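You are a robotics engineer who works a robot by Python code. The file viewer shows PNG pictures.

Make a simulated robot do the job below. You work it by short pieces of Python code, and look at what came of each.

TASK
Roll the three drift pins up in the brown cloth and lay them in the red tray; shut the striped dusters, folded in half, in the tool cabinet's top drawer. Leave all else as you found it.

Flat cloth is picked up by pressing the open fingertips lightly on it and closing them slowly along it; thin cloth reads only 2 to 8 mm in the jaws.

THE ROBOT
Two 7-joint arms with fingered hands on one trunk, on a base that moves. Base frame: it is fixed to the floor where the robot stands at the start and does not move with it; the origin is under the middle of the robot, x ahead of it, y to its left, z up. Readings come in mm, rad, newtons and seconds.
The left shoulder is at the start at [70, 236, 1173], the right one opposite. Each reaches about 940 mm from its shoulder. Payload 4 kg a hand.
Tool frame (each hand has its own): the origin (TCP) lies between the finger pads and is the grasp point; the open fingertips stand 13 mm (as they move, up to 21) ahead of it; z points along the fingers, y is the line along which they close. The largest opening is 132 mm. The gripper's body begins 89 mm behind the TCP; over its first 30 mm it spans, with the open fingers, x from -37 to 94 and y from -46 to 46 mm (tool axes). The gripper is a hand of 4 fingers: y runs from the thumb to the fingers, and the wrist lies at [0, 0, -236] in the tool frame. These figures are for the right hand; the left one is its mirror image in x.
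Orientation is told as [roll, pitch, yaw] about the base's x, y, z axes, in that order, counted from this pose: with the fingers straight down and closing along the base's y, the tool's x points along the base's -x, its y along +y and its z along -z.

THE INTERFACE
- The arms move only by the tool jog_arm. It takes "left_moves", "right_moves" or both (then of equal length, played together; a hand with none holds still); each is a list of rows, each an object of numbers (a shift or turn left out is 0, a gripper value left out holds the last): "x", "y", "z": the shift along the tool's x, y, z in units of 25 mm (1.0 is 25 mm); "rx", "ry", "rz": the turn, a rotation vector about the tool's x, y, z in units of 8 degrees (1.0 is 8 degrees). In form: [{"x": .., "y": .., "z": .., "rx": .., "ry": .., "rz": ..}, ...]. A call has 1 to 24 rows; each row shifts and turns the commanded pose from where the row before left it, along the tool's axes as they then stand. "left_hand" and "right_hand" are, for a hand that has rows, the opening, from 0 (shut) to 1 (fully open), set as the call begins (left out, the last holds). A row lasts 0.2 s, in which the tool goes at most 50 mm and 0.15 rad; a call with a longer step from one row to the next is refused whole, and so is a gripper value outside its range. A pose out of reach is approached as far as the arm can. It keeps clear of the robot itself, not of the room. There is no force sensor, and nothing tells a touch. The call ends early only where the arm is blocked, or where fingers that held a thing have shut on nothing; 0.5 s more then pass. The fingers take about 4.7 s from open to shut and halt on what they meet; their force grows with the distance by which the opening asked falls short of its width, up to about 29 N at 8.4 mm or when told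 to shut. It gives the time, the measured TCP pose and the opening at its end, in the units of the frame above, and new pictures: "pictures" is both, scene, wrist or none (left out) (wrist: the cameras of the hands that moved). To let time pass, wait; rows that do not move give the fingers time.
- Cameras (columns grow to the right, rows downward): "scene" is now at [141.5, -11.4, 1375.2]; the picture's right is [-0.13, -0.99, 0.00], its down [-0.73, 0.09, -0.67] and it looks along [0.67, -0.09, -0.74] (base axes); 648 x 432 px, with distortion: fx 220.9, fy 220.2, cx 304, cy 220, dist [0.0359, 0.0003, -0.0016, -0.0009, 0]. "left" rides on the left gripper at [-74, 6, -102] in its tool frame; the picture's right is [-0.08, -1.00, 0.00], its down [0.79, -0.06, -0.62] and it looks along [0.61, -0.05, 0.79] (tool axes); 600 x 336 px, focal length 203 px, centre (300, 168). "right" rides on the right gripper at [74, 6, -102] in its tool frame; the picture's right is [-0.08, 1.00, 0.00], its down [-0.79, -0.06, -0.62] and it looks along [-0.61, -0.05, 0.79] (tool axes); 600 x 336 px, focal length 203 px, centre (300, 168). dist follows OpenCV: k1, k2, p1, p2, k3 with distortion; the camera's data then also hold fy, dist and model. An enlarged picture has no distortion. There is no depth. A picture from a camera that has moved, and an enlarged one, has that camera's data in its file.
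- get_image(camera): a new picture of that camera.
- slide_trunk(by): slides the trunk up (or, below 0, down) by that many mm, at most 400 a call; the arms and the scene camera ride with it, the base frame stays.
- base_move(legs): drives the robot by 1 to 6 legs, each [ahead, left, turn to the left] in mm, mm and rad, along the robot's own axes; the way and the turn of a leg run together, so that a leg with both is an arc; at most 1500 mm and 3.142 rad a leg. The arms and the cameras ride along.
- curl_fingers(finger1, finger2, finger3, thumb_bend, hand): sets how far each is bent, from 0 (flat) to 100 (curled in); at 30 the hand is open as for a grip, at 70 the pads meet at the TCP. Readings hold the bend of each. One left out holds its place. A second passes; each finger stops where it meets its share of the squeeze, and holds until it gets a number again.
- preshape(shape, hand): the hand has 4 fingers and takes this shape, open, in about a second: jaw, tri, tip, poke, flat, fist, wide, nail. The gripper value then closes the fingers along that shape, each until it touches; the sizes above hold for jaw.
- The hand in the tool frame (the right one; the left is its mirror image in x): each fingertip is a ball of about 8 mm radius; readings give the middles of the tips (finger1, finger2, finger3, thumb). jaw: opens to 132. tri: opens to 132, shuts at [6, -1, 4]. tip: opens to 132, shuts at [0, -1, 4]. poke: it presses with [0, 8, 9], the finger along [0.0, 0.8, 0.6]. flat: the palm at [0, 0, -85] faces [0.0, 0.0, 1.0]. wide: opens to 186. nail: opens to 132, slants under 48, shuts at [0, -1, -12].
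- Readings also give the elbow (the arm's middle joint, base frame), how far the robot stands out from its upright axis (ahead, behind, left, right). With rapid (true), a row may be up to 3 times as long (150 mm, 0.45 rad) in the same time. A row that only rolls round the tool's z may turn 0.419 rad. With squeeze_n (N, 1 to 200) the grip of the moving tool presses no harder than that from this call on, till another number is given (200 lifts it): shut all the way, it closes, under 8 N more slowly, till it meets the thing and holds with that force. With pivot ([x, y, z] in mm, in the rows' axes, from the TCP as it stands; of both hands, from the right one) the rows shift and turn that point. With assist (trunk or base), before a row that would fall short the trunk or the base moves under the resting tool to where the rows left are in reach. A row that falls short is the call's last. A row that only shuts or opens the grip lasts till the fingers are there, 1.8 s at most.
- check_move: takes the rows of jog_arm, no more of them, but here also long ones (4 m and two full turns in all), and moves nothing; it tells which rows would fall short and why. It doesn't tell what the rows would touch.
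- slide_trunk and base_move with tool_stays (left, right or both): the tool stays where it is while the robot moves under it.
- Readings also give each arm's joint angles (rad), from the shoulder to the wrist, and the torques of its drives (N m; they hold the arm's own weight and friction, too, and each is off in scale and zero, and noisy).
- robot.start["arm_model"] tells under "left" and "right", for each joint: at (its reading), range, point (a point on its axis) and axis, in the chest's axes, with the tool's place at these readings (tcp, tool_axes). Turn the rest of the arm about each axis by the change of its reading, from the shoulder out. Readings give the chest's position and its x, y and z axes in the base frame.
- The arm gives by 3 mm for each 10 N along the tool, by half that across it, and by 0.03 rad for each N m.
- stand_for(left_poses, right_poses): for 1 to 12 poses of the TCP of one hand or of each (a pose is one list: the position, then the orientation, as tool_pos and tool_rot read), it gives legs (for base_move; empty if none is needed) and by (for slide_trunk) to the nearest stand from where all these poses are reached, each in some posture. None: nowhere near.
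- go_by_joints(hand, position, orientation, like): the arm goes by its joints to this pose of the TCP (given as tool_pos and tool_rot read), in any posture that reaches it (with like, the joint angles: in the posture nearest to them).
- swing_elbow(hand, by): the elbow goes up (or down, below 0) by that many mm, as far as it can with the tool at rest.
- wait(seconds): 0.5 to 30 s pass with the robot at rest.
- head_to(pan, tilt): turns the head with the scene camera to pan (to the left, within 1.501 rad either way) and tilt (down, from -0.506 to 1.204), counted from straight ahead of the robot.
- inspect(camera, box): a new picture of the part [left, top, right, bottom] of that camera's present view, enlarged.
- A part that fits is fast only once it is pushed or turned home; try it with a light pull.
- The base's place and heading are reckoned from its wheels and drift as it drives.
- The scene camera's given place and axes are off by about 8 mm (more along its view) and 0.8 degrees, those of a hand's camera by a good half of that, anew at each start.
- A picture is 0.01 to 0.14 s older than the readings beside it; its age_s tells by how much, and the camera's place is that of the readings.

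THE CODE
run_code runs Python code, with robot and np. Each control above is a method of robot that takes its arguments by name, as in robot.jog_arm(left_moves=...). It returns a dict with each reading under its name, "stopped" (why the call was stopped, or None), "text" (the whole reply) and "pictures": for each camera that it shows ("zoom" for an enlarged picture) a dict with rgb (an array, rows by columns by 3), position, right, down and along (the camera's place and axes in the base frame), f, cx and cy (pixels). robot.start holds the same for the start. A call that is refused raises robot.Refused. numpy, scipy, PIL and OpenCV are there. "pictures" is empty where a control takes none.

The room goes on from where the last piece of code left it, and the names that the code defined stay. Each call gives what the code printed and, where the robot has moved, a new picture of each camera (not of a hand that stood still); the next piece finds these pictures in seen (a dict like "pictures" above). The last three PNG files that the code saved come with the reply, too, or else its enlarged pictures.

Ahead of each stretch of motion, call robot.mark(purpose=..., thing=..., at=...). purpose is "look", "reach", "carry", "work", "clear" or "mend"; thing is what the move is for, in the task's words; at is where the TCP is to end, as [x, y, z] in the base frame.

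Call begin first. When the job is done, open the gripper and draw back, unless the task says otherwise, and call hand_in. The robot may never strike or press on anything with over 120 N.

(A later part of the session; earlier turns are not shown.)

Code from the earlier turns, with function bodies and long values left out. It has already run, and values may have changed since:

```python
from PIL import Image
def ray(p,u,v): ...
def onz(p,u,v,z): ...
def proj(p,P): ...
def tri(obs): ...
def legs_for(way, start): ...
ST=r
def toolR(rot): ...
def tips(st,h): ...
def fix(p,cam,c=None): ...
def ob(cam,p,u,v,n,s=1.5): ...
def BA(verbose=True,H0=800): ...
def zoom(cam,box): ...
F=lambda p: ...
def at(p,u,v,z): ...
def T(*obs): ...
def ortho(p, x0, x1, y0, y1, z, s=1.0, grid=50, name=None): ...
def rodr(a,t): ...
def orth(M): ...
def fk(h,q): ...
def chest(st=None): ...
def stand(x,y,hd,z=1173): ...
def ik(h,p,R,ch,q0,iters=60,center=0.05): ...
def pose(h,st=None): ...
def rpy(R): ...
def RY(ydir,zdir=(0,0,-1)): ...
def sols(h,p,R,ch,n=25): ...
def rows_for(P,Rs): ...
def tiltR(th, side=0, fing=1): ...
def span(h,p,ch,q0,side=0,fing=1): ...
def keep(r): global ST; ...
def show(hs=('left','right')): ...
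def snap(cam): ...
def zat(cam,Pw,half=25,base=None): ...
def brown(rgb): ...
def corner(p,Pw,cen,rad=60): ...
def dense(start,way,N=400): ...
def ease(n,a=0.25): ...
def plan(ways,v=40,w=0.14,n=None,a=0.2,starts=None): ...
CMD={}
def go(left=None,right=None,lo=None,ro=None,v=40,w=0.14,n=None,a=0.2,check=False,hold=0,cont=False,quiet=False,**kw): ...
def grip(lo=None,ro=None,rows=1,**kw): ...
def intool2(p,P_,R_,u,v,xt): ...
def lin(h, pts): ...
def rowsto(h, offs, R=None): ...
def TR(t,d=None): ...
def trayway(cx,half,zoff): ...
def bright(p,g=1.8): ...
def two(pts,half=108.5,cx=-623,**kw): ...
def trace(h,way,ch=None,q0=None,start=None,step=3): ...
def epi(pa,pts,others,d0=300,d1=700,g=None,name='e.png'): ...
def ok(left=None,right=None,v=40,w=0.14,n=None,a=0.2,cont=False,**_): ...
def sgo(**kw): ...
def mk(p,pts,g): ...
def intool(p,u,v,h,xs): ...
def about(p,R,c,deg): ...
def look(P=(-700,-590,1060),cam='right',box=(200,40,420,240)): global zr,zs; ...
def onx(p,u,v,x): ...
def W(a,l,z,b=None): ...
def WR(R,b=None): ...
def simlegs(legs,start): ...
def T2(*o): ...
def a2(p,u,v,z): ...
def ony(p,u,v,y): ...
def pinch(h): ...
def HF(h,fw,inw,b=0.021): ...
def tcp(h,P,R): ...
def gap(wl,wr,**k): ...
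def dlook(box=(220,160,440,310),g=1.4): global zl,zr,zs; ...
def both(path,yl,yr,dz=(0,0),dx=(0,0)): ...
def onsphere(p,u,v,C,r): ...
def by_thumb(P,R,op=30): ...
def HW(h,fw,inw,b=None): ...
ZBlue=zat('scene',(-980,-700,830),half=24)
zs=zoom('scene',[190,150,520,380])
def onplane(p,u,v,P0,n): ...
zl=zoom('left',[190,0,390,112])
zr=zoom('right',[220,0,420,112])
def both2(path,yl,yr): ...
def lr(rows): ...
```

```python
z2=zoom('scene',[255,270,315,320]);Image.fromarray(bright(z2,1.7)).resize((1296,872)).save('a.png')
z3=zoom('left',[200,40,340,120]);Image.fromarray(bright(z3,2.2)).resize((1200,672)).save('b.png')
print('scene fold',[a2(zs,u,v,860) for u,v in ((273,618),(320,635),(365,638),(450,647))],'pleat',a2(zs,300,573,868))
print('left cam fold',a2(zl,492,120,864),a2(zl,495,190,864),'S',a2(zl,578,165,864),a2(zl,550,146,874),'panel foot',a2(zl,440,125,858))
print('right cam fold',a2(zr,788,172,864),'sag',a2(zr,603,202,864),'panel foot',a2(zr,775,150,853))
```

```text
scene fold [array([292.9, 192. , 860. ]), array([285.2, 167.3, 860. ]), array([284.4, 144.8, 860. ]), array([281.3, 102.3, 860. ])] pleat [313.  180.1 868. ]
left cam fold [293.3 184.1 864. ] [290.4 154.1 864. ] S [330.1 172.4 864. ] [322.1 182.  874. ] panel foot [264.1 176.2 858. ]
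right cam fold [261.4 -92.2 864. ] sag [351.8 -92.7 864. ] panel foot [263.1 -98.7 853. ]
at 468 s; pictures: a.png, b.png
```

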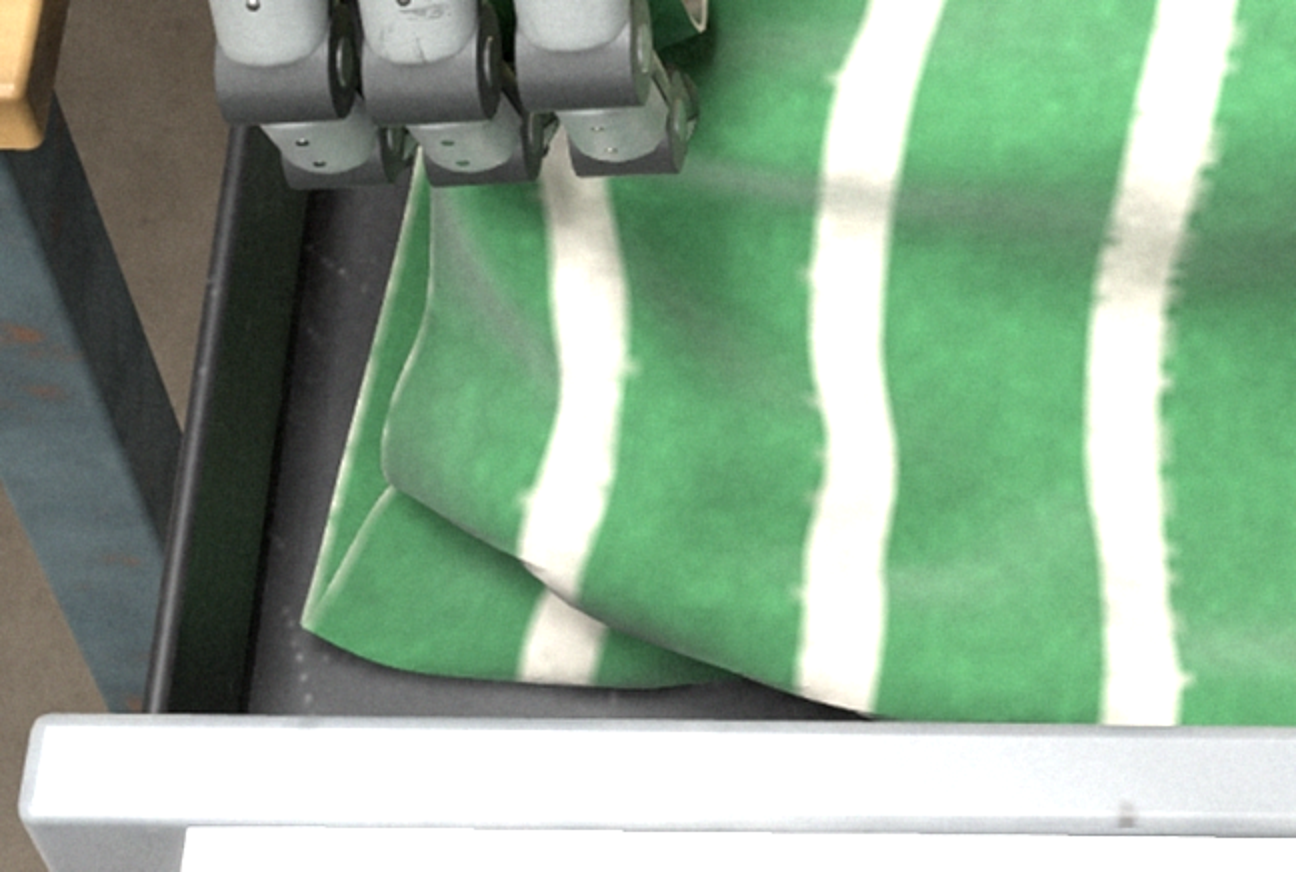

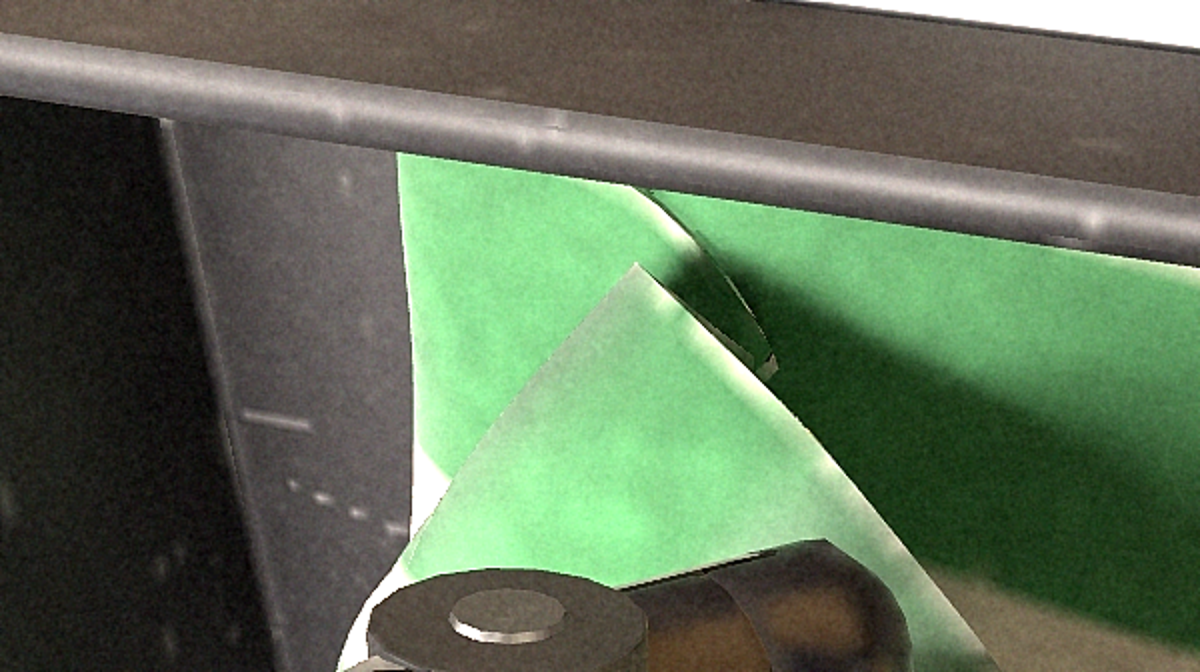

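```python
robot.mark(purpose='mend',thing='green striped duster, take the pleat out of the fold',at=[360,38,930])
sgo(**lr([((310,159,985),(322,-83,980),-10,11),((270,158,1030),(288,-83,1030),-4,14)]),v=18,cont=True)
z2=zoom('scene',[235,260,395,340]);Image.fromarray(bright(z2,1.6)).resize((1296,872)).save('a.png')
z3=zoom('left',[200,0,500,170]);Image.fromarray(bright(z3,2.0)).resize((1200,672)).save('b.png')
```

```text
left 9 rows -> [ 270.2  157.9 1034.4] err [-0.1 -1.1  0.5] 0.004 open 13.7 q [ 1.81  0.7  -1.69  2.33 -1.22  0.21  0.07]
right 9 rows -> [ 287.9  -84.9 1033.8] err [-0.4 -0.9 -0.1] 0.007 open 13.7 q [ 1.99  0.96 -1.92  2.37 -1.17  0.27 -0.12]
at 471 s; pictures: scene, right, left, a.png, b.png
```

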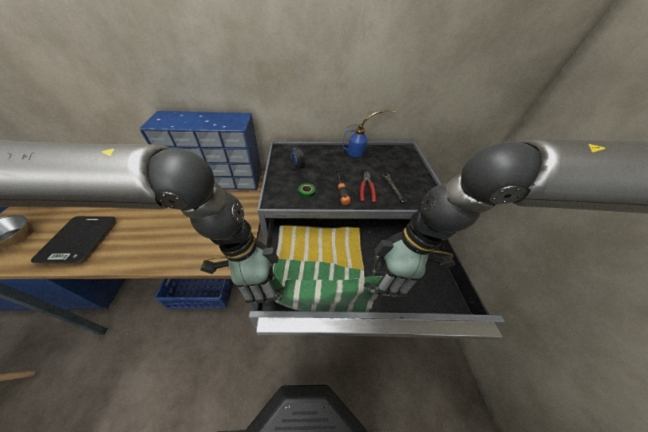

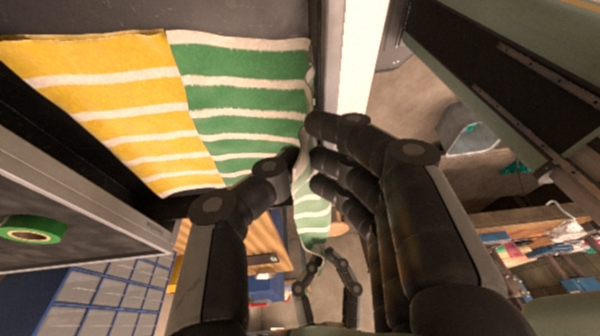

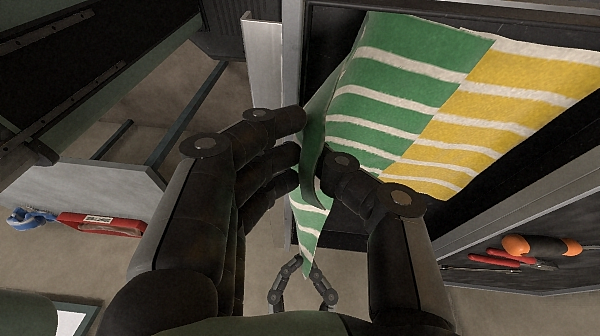

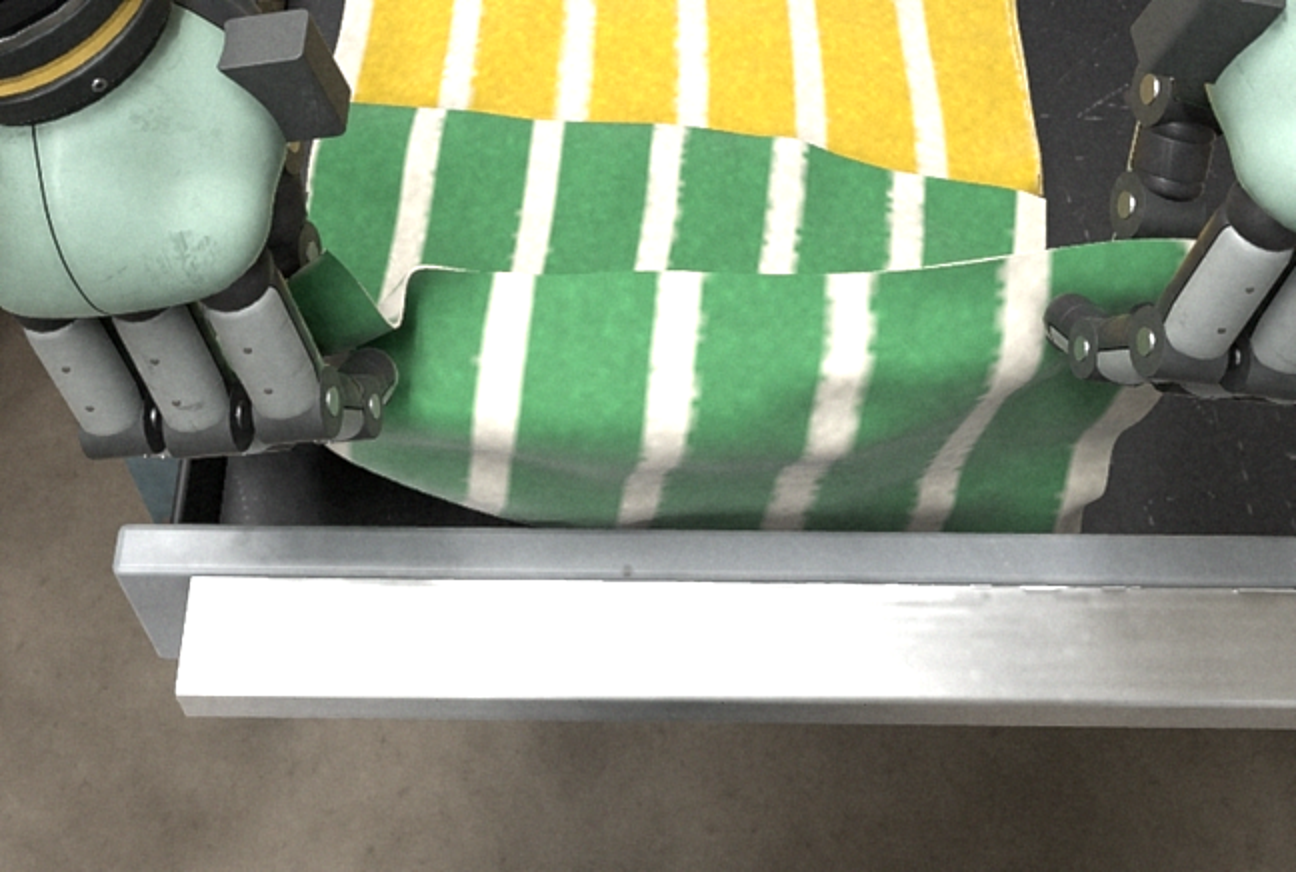

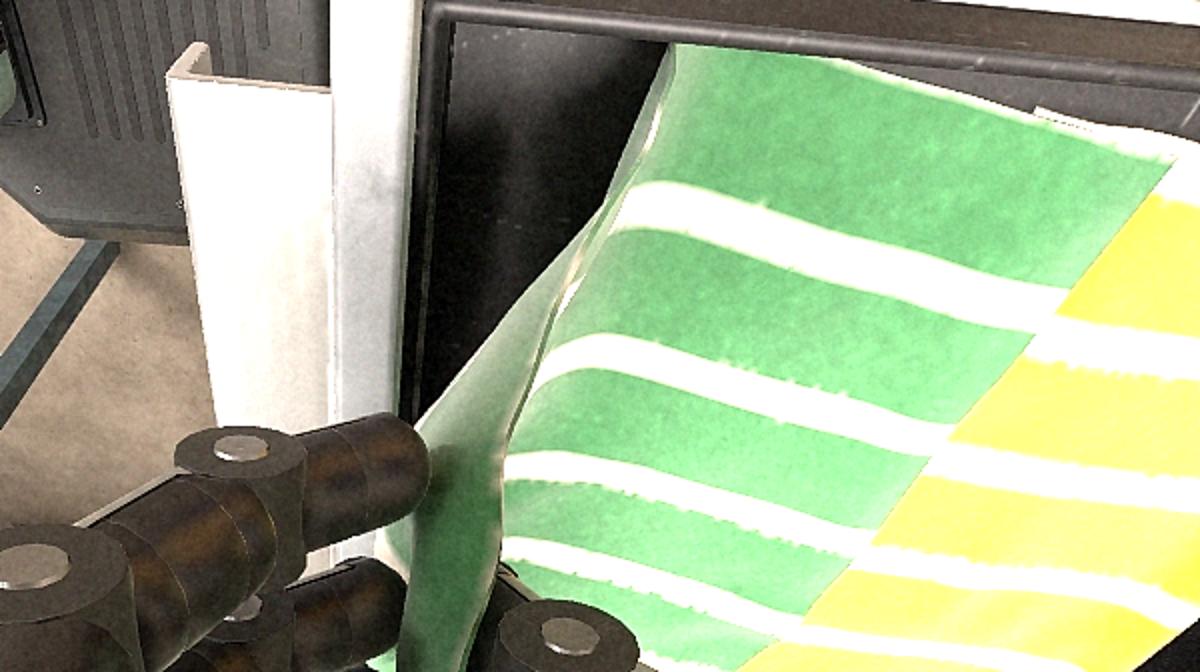

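```python
robot.mark(purpose='work',thing='green striped duster, fold it in half',at=[407,35,888])
sgo(**lr([((259,158,1005),(286,-83,1020),-5,13),((258,158,986),(286,-83,1008),-6,12),((285,159,963),(312,-83,984),-9,11),((322,159,942),(342,-84,955),-13,9),((356,159,925),(372,-84,925),-16,7)]),v=14,cont=True)
dlook((220,200,440,350))
Image.fromarray(bright(zl,1.6)).resize((1200,672)).save('b.png');Image.fromarray(bright(zr,1.1)).resize((1200,672)).save('c.png')
```

```text
left 14 rows -> [357.2 158.4 929.2] err [ 0.1 -1.1  0.4] 0.006 open 13.7 q [ 1.65  0.42 -1.89  1.71 -1.25  0.32 -0.33]
right 14 rows -> [372.4 -84.8 929. ] err [-0.7 -0.4  0.2] 0.003 open 13.7 q [ 1.77  0.61 -2.08  1.78 -1.15  0.38 -0.42]
at 474 s; pictures: scene, right, left, a.png, b.png, c.png
```

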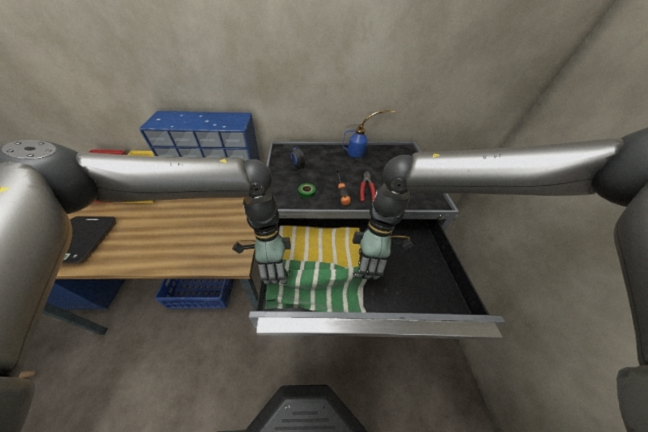

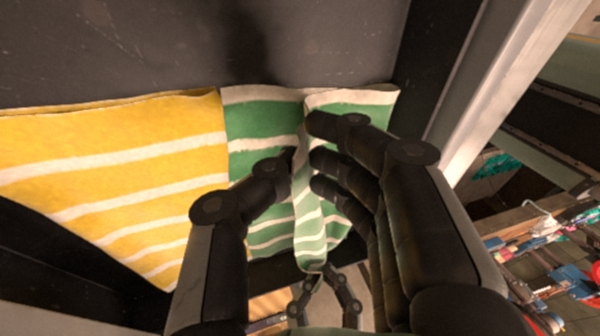

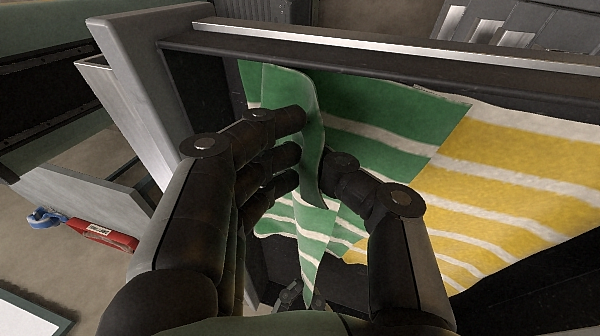

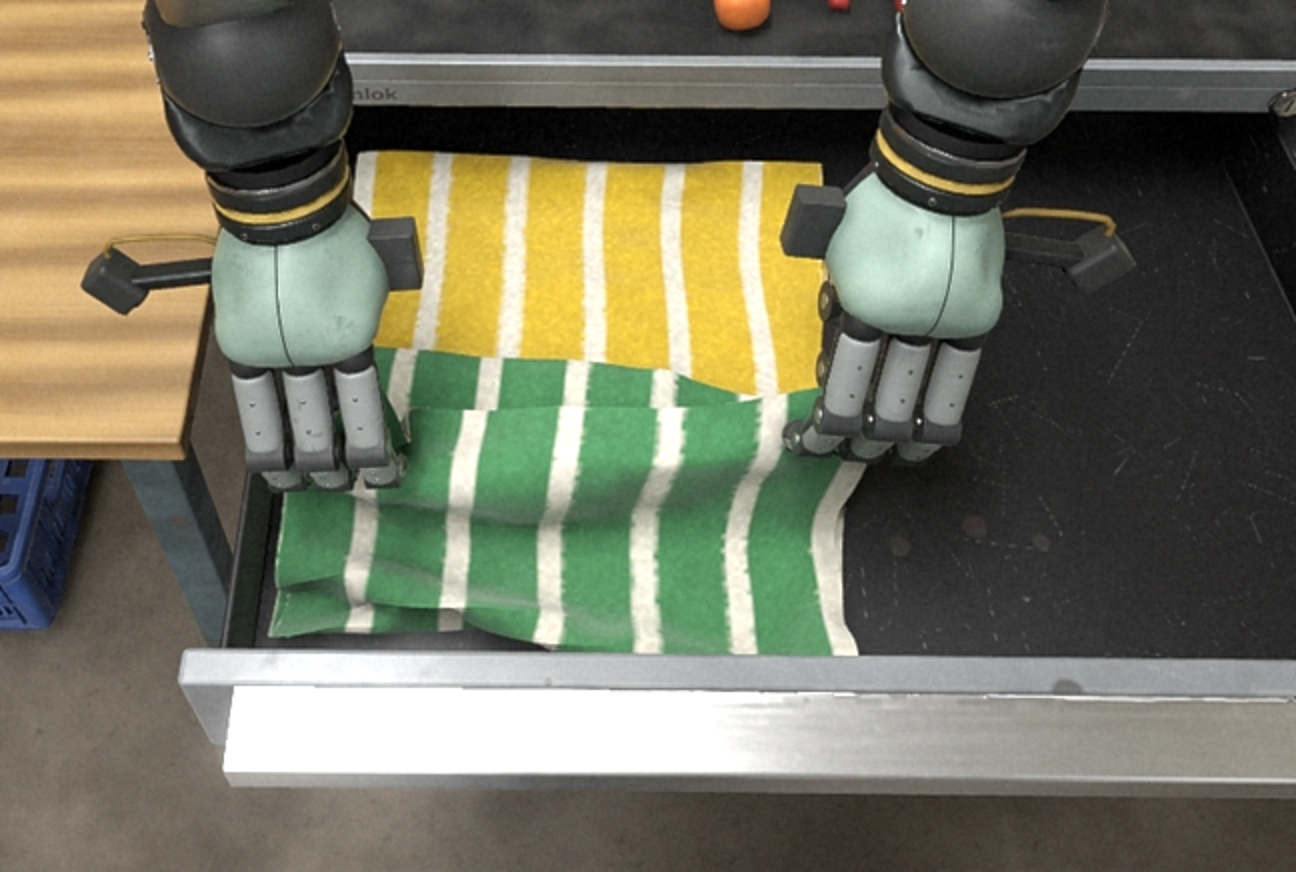

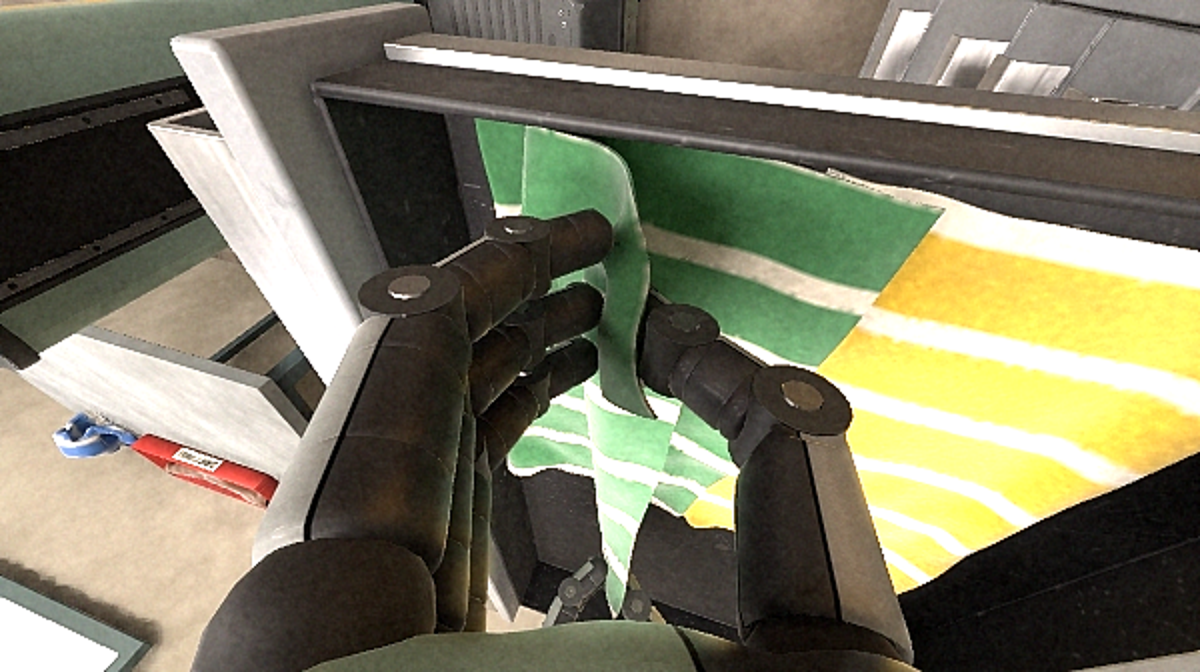

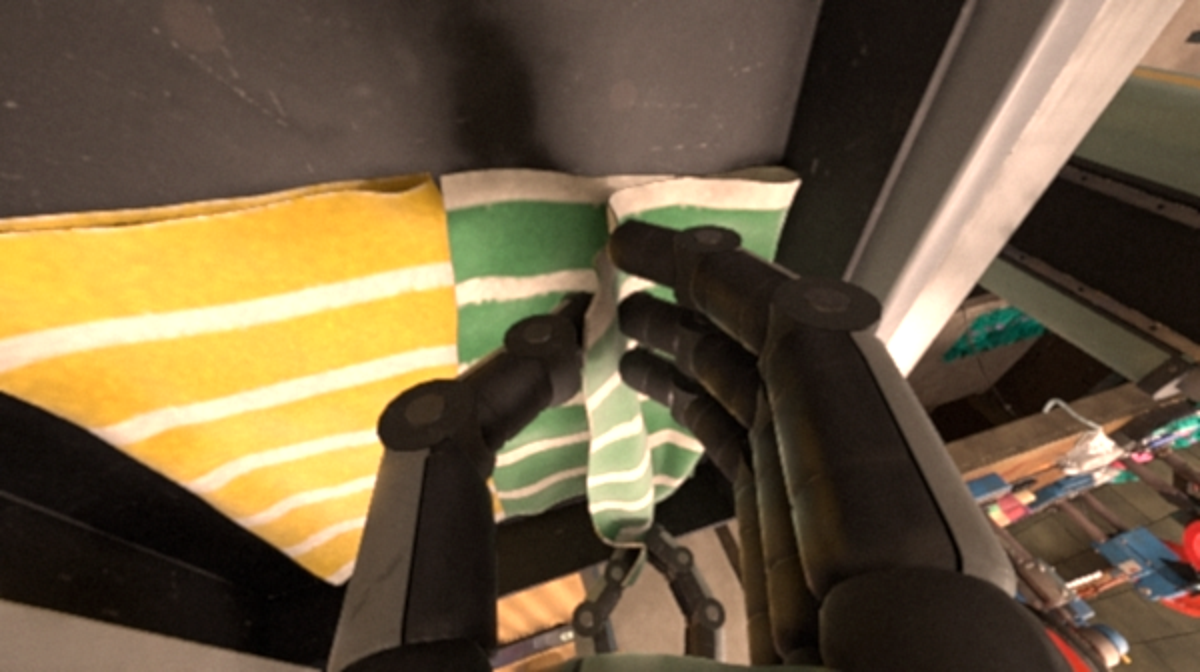

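```python
dlook((220,200,440,350))
```

```text
at 474 s; pictures: a.png
```

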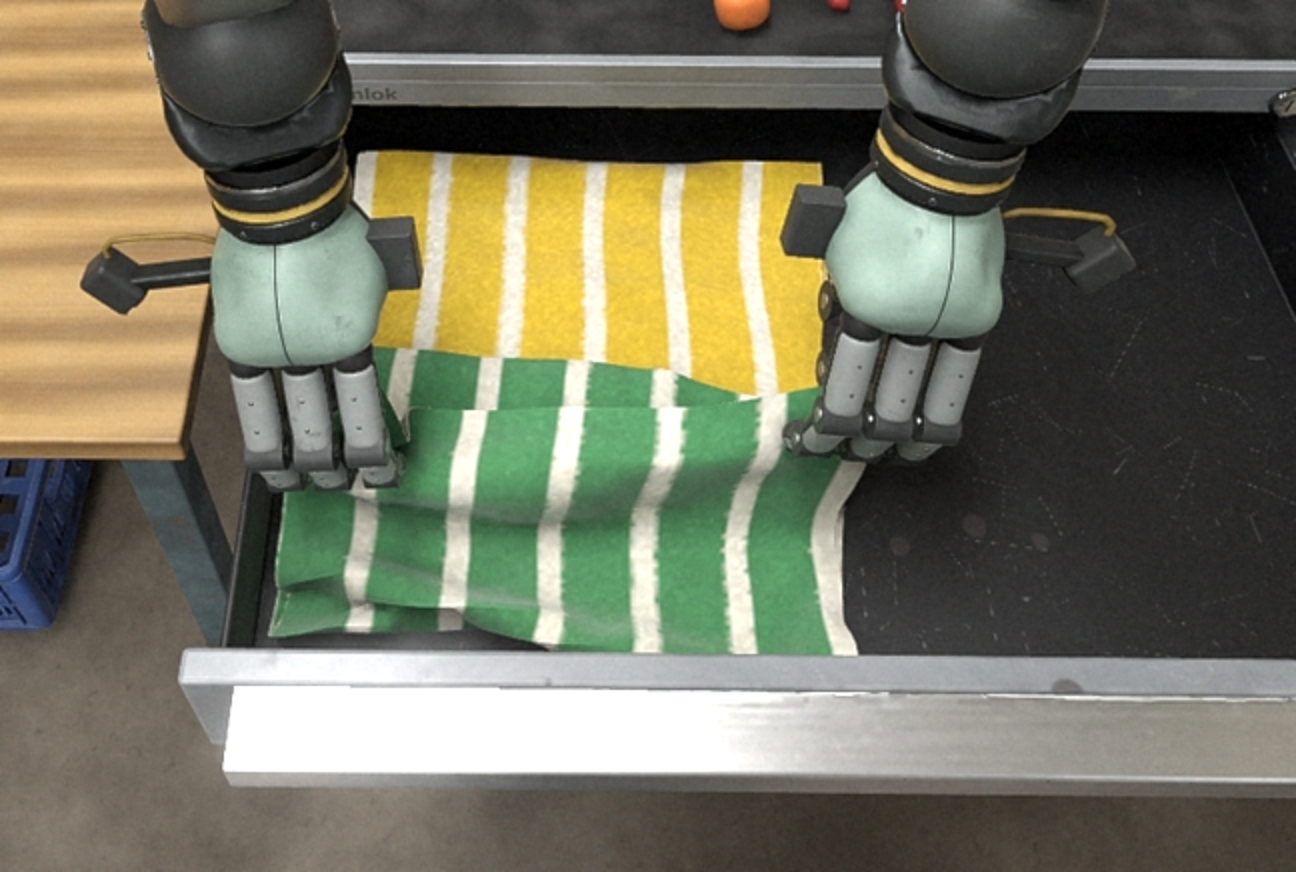

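```python
robot.mark(purpose='work',thing='green striped duster',at=[410,159,895])
sgo(**lr([((387,159,909),(392,-86,904),-19,5),((406,159,895),(404,-86,890),-21,4)]),v=14,cont=True)
dlook((220,200,440,350))
Image.fromarray(np.vstack([bright(zl,1.5),bright(zr,1.3)])).resize((1200,1344)).save('b.png')
```

```text
left 5 rows -> [407.8 158.5 899.3] err [ 0.4 -0.8  0.6] 0.006 open 13.7 q [ 1.65  0.21 -2.06  1.32 -1.24  0.54 -0.51]
right 5 rows -> [405.7 -86.4 893.6] err [ 0.3 -0.2 -0.1] 0.005 open 13.7 q [ 1.7   0.45 -2.14  1.49 -1.19  0.5  -0.55]
at 476 s; pictures: scene, right, left, a.png, b.png
```

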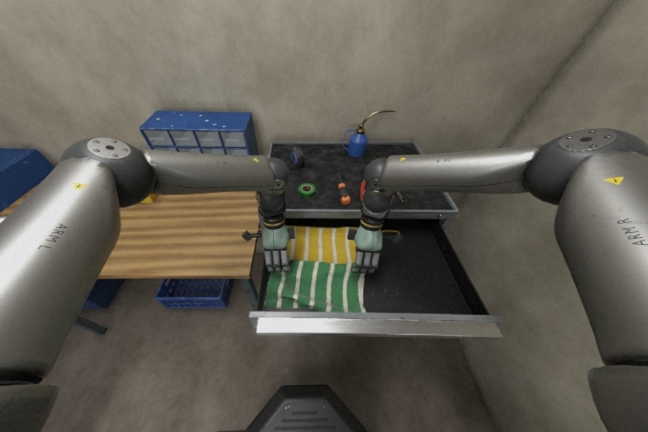

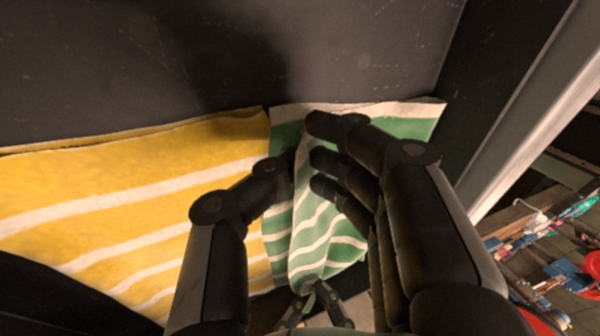

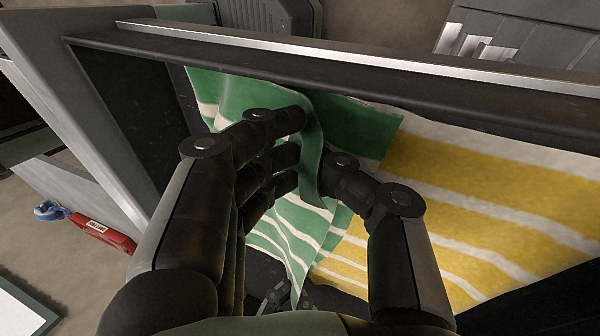

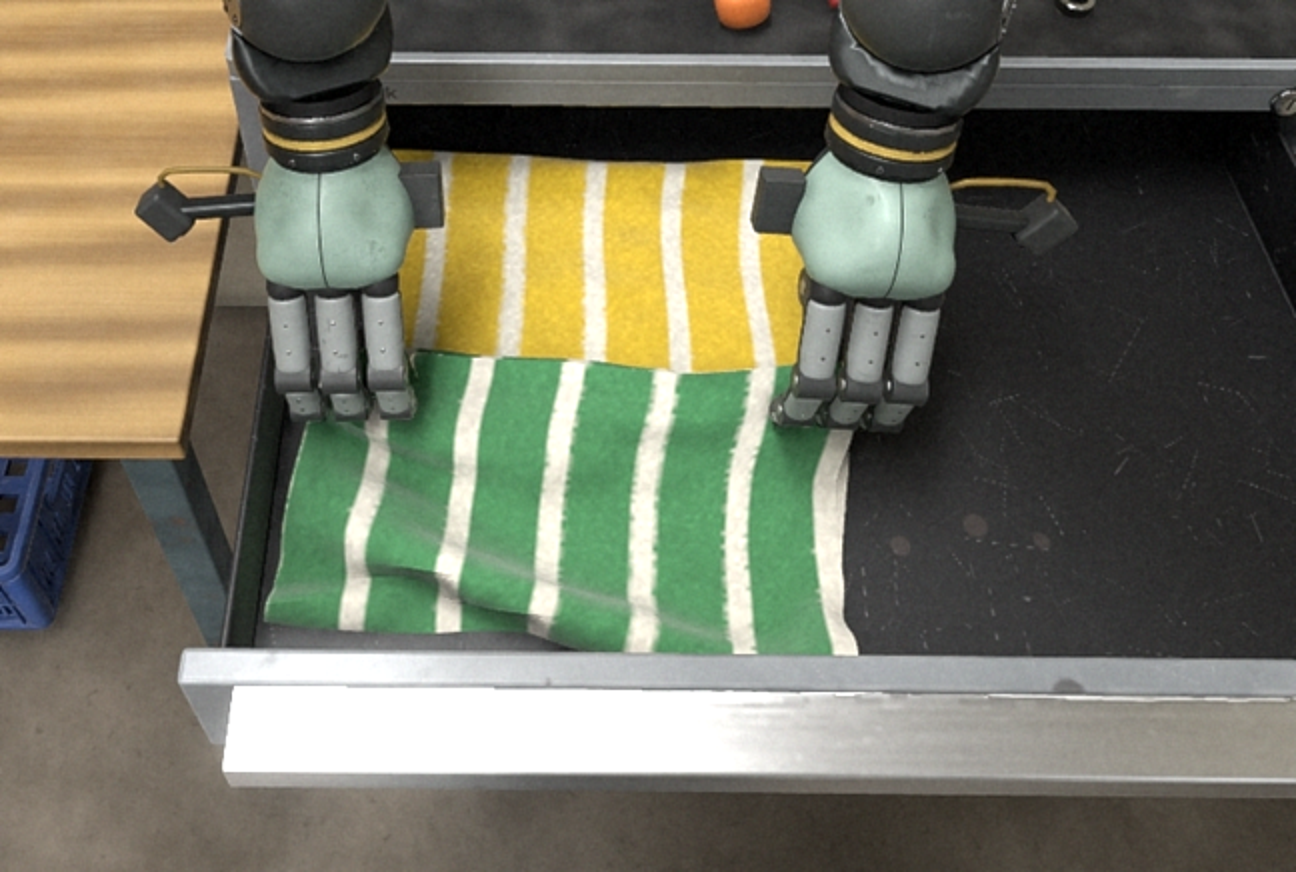

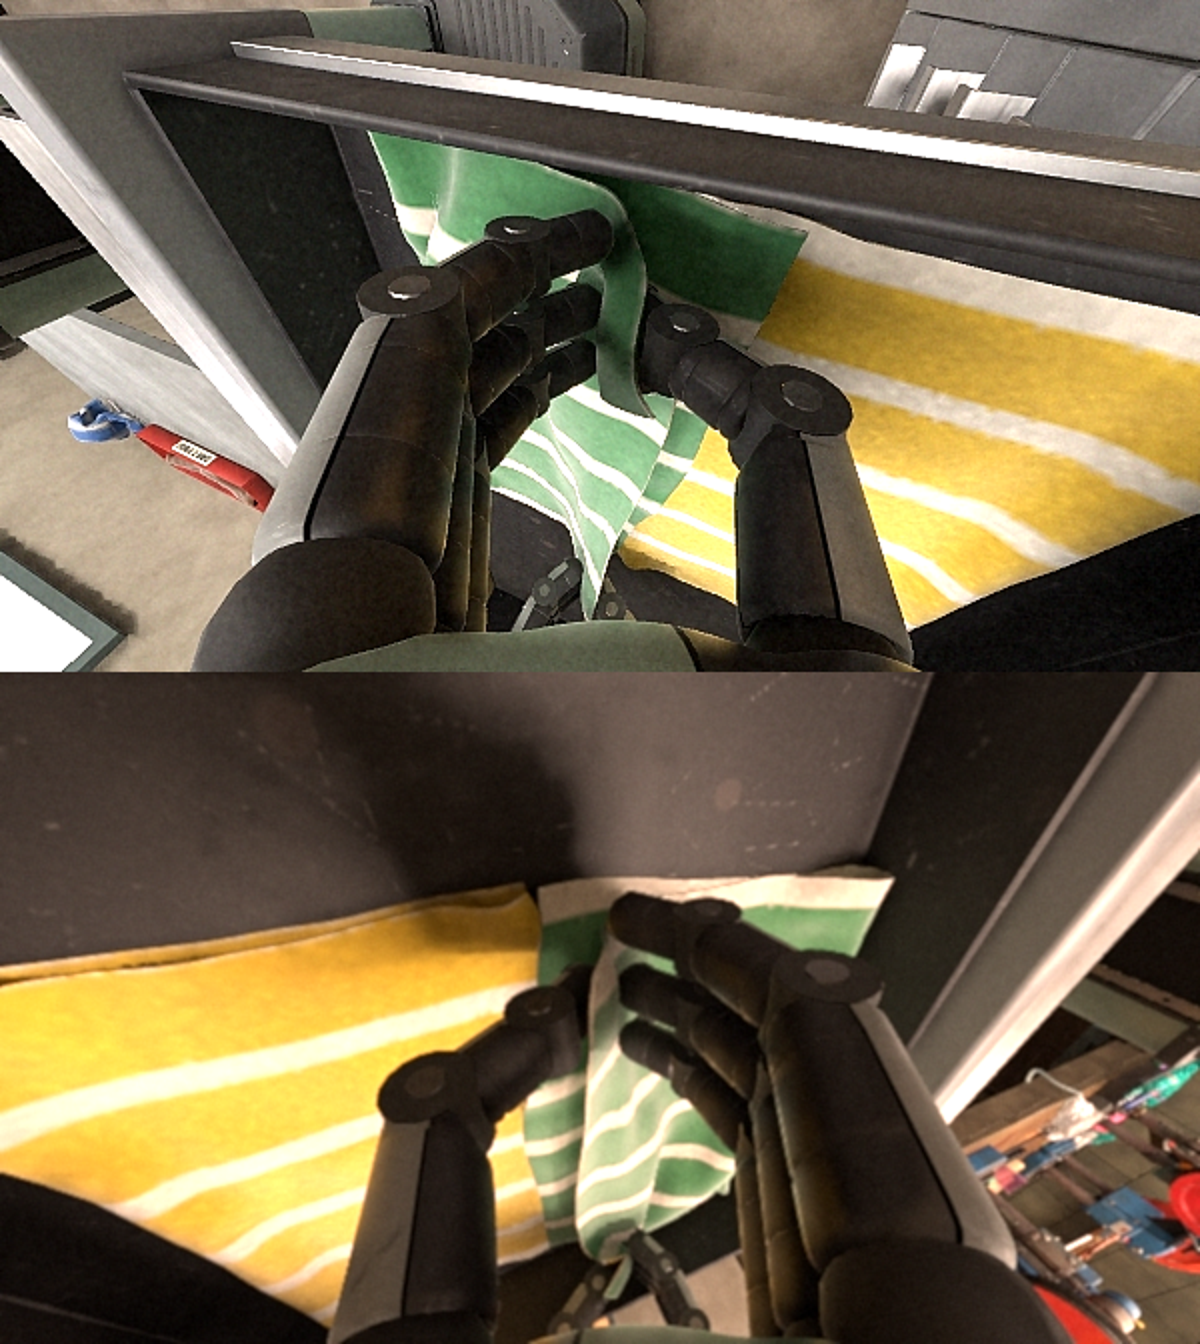

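```python
sgo(**lr([((408,160,885),(406,-87,882),-22,3)]),v=10,cont=True)
robot.mark(purpose='clear',thing='green striped duster',at=[450,160,960])
sgo(**lr([((409,160,888),(407,-87,885),-22,3)]),n=3,lo=22,ro=22,cont=True)
sgo(**lr([((430,160,897),(425,-87,894),-20,3),((455,158,925),(448,-87,922),-14,3),((462,158,965),(455,-87,962),-8,3)]),v=18,cont=True)
dlook((220,200,440,350))
Image.fromarray(np.vstack([bright(zl,1.5),bright(zr,1.3)])).resize((1200,1344)).save('b.png')
```

```text
left 2 rows -> [410.3 159.4 888.6] err [ 0.8 -0.8 -0.1] 0.002 open 13.7 q [ 1.63  0.17 -2.09  1.25 -1.25  0.57 -0.54]
right 2 rows -> [407.2 -87.6 885.3] err [-0.3 -0.4 -0.4] 0.005 open 13.7 q [ 1.68  0.41 -2.16  1.44 -1.2   0.52 -0.57]
left 3 rows -> [411.  159.5 892. ] err [ 0.5 -0.7  0.3] 0.003 open 21.6 q [ 1.64  0.17 -2.09  1.25 -1.25  0.57 -0.54]
right 3 rows -> [408.8 -87.7 889.1] err [ 0.3 -0.5  0.4] 0.006 open 23.9 q [ 1.69  0.41 -2.16  1.44 -1.2   0.53 -0.57]
left 7 rows -> [462.6 157.  969.9] err [ 0.  -1.2  0.9] 0.004 open 21.6 q [ 1.79  0.24 -2.    1.4  -1.25  0.42 -0.45]
right 7 rows -> [454.9 -87.5 966.5] err [-0.7 -0.3  0.5] 0.004 open 23.7 q [ 1.87  0.5  -2.1   1.61 -1.19  0.39 -0.48]
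at 480 s; pictures: scene, right, left, a.png, b.png
```

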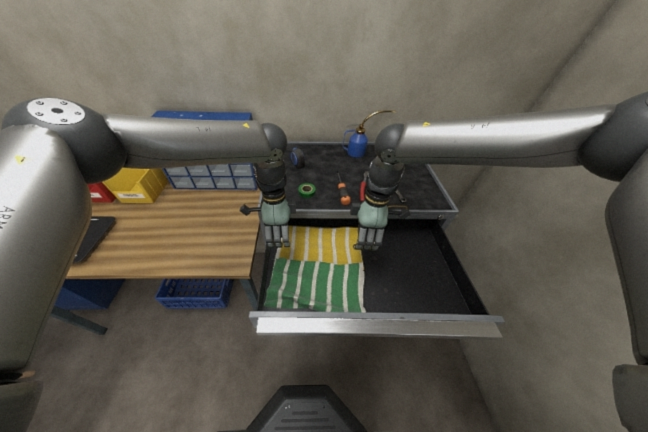

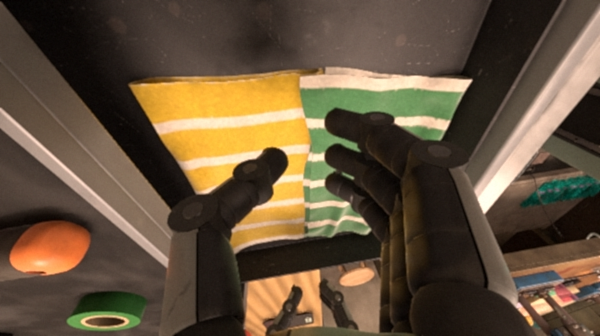

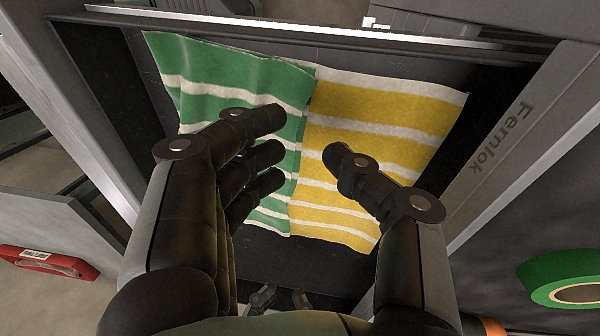

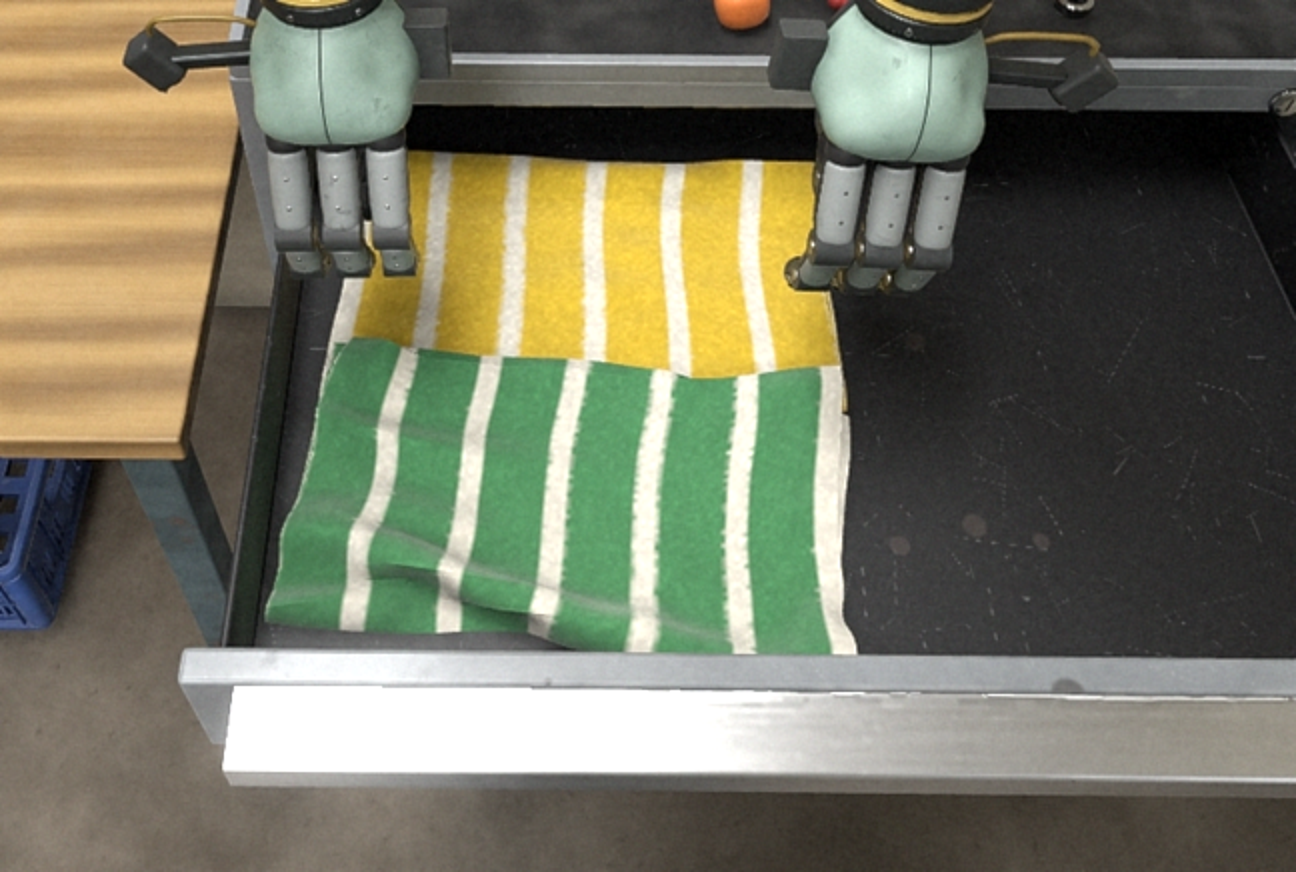

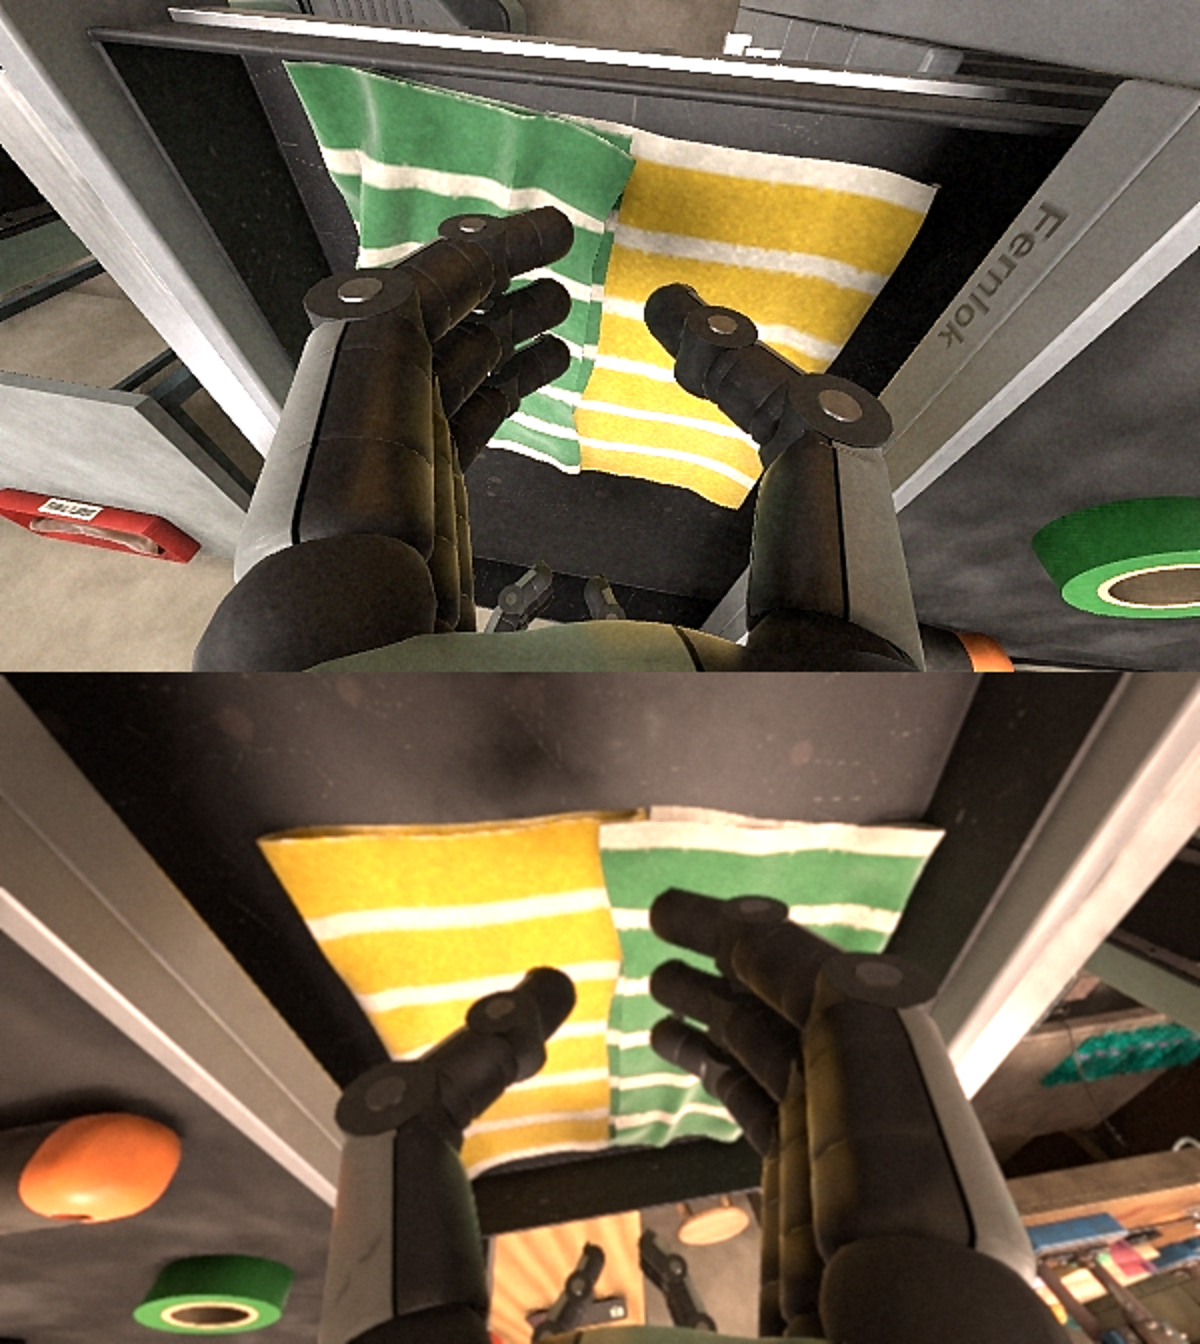

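```python
Image.fromarray(bright(ZBlue,1.3)).resize((1296,872)).save('a.png')
print({k:(np.round(v,2) if k!='rgb' and not isinstance(v,str) else None) for k,v in ZBlue.items()}, ZBlue['rgb'].shape)
show()
```

```text
{'position': array([-279.1,  -89.5, 1499.2]), 'right': array([-1.  ,  0.02, -0.  ]), 'down': array([ 0.02,  0.75, -0.66]), 'along': array([-0.02, -0.66, -0.75]), 'f': np.float64(2023.4), 'cx': np.float64(-1148.8), 'cy': np.float64(271.6), 'age_s': np.float64(0.08), 'rgb': None, 'cam': None} (436, 648, 3)
left [462.6 157.  969.9] z [-0.14 -0.05 -0.99] y [-0.99 -0.01  0.14] open 21.6 q [ 1.79  0.24 -2.    1.4  -1.25  0.42 -0.45]
right [454.9 -87.5 966.5] z [-0.14  0.05 -0.99] y [-0.99 -0.03  0.14] open 23.7 q [ 1.87  0.5  -2.1   1.61 -1.19  0.39 -0.48]
t 479.6 base [-92.8, 63.5, 0.046] chest [-85.2, 63.2, 1298.3]
at 480 s; pictures: a.png
```

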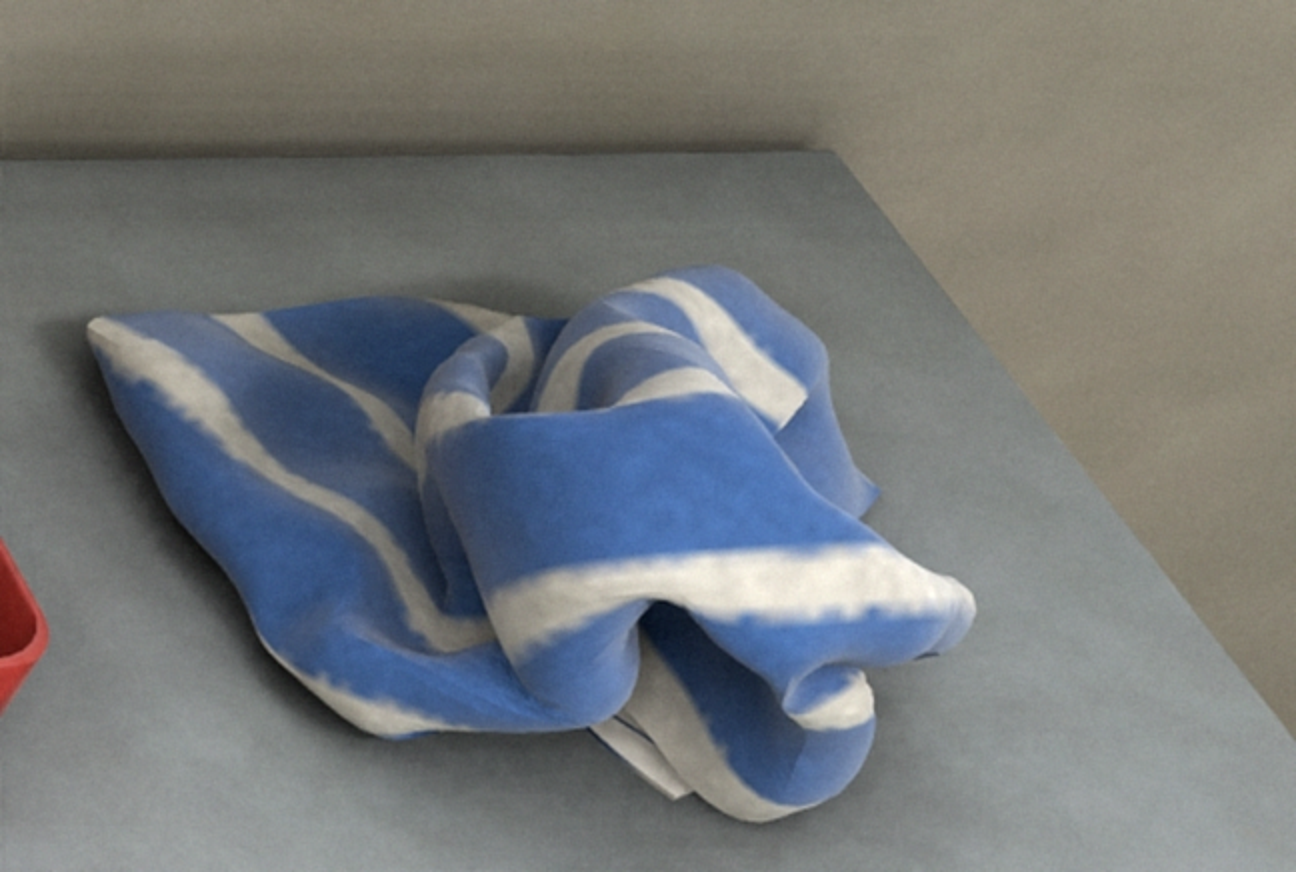

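```python
b0=ST['robot x, y, heading']
legs=legs_for([(-470,90,-0.7),(-700,-50,-1.9)],b0)
tr=simlegs(legs,b0);print(np.round(legs,2),'min leg dist',np.min(np.hypot(tr[:,0]+217,tr[:,1]+288)).round(0),np.min(np.hypot(tr[:,0]+1085,tr[:,1]+288)).round(0))
robot.mark(purpose='clear',thing='green striped duster',at=W(450,200,1090).round().tolist())
sgo(left=[(W(520,130,1040),HW('left',5,10)),(W(450,200,1090),HW('left',15,15))],right=[(W(520,-175,1040),HW('right',5,10)),(W(450,-220,1090),HW('right',15,15))],lo=40,ro=40,cont=True)
robot.mark(purpose='reach',thing='blue striped duster',at=[-980,-700,1000])
r=keep(robot.base_move(legs=legs));CMD.clear();show()
zs=zat('scene',(-980,-700,830),half=36);Image.fromarray(bright(zs,1.3)).resize((1296,872)).save('a.png')
```

```text
[[-374.34  -98.33   -0.75]
 [  77.97 -275.29   -1.2 ]] min leg dist 328.0 453.0
left 6 rows -> [ 347.4  283.1 1091.1] err [-0.1 -0.9  1.1] 0.004 open 38.2 q [ 2.09  1.1  -1.84  2.37 -1.21  0.12 -0.23]
right 6 rows -> [ 366.4 -135.6 1090.2] err [-0.4 -0.   0.2] 0.005 open 41.2 q [ 2.18  1.15 -1.96  2.36 -1.18  0.14 -0.29]
left [-686.8 -534.6 1090.1] z [-0.33 -0.14 -0.94] y [ 0.31  0.92 -0.24] open 38.2 q [ 2.09  1.1  -1.84  2.37 -1.22  0.12 -0.23]
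right [-1074.   -374.2  1089.7] z [ 0.14 -0.33 -0.93] y [ 0.43  0.87 -0.24] open 41.4 q [ 2.18  1.14 -1.96  2.36 -1.18  0.14 -0.29]
t 487.2 base [-696.1, -45.1, -1.962] chest [-701.4, -47.6, 1298.7]
at 487 s; pictures: scene, right, left, a.png
```

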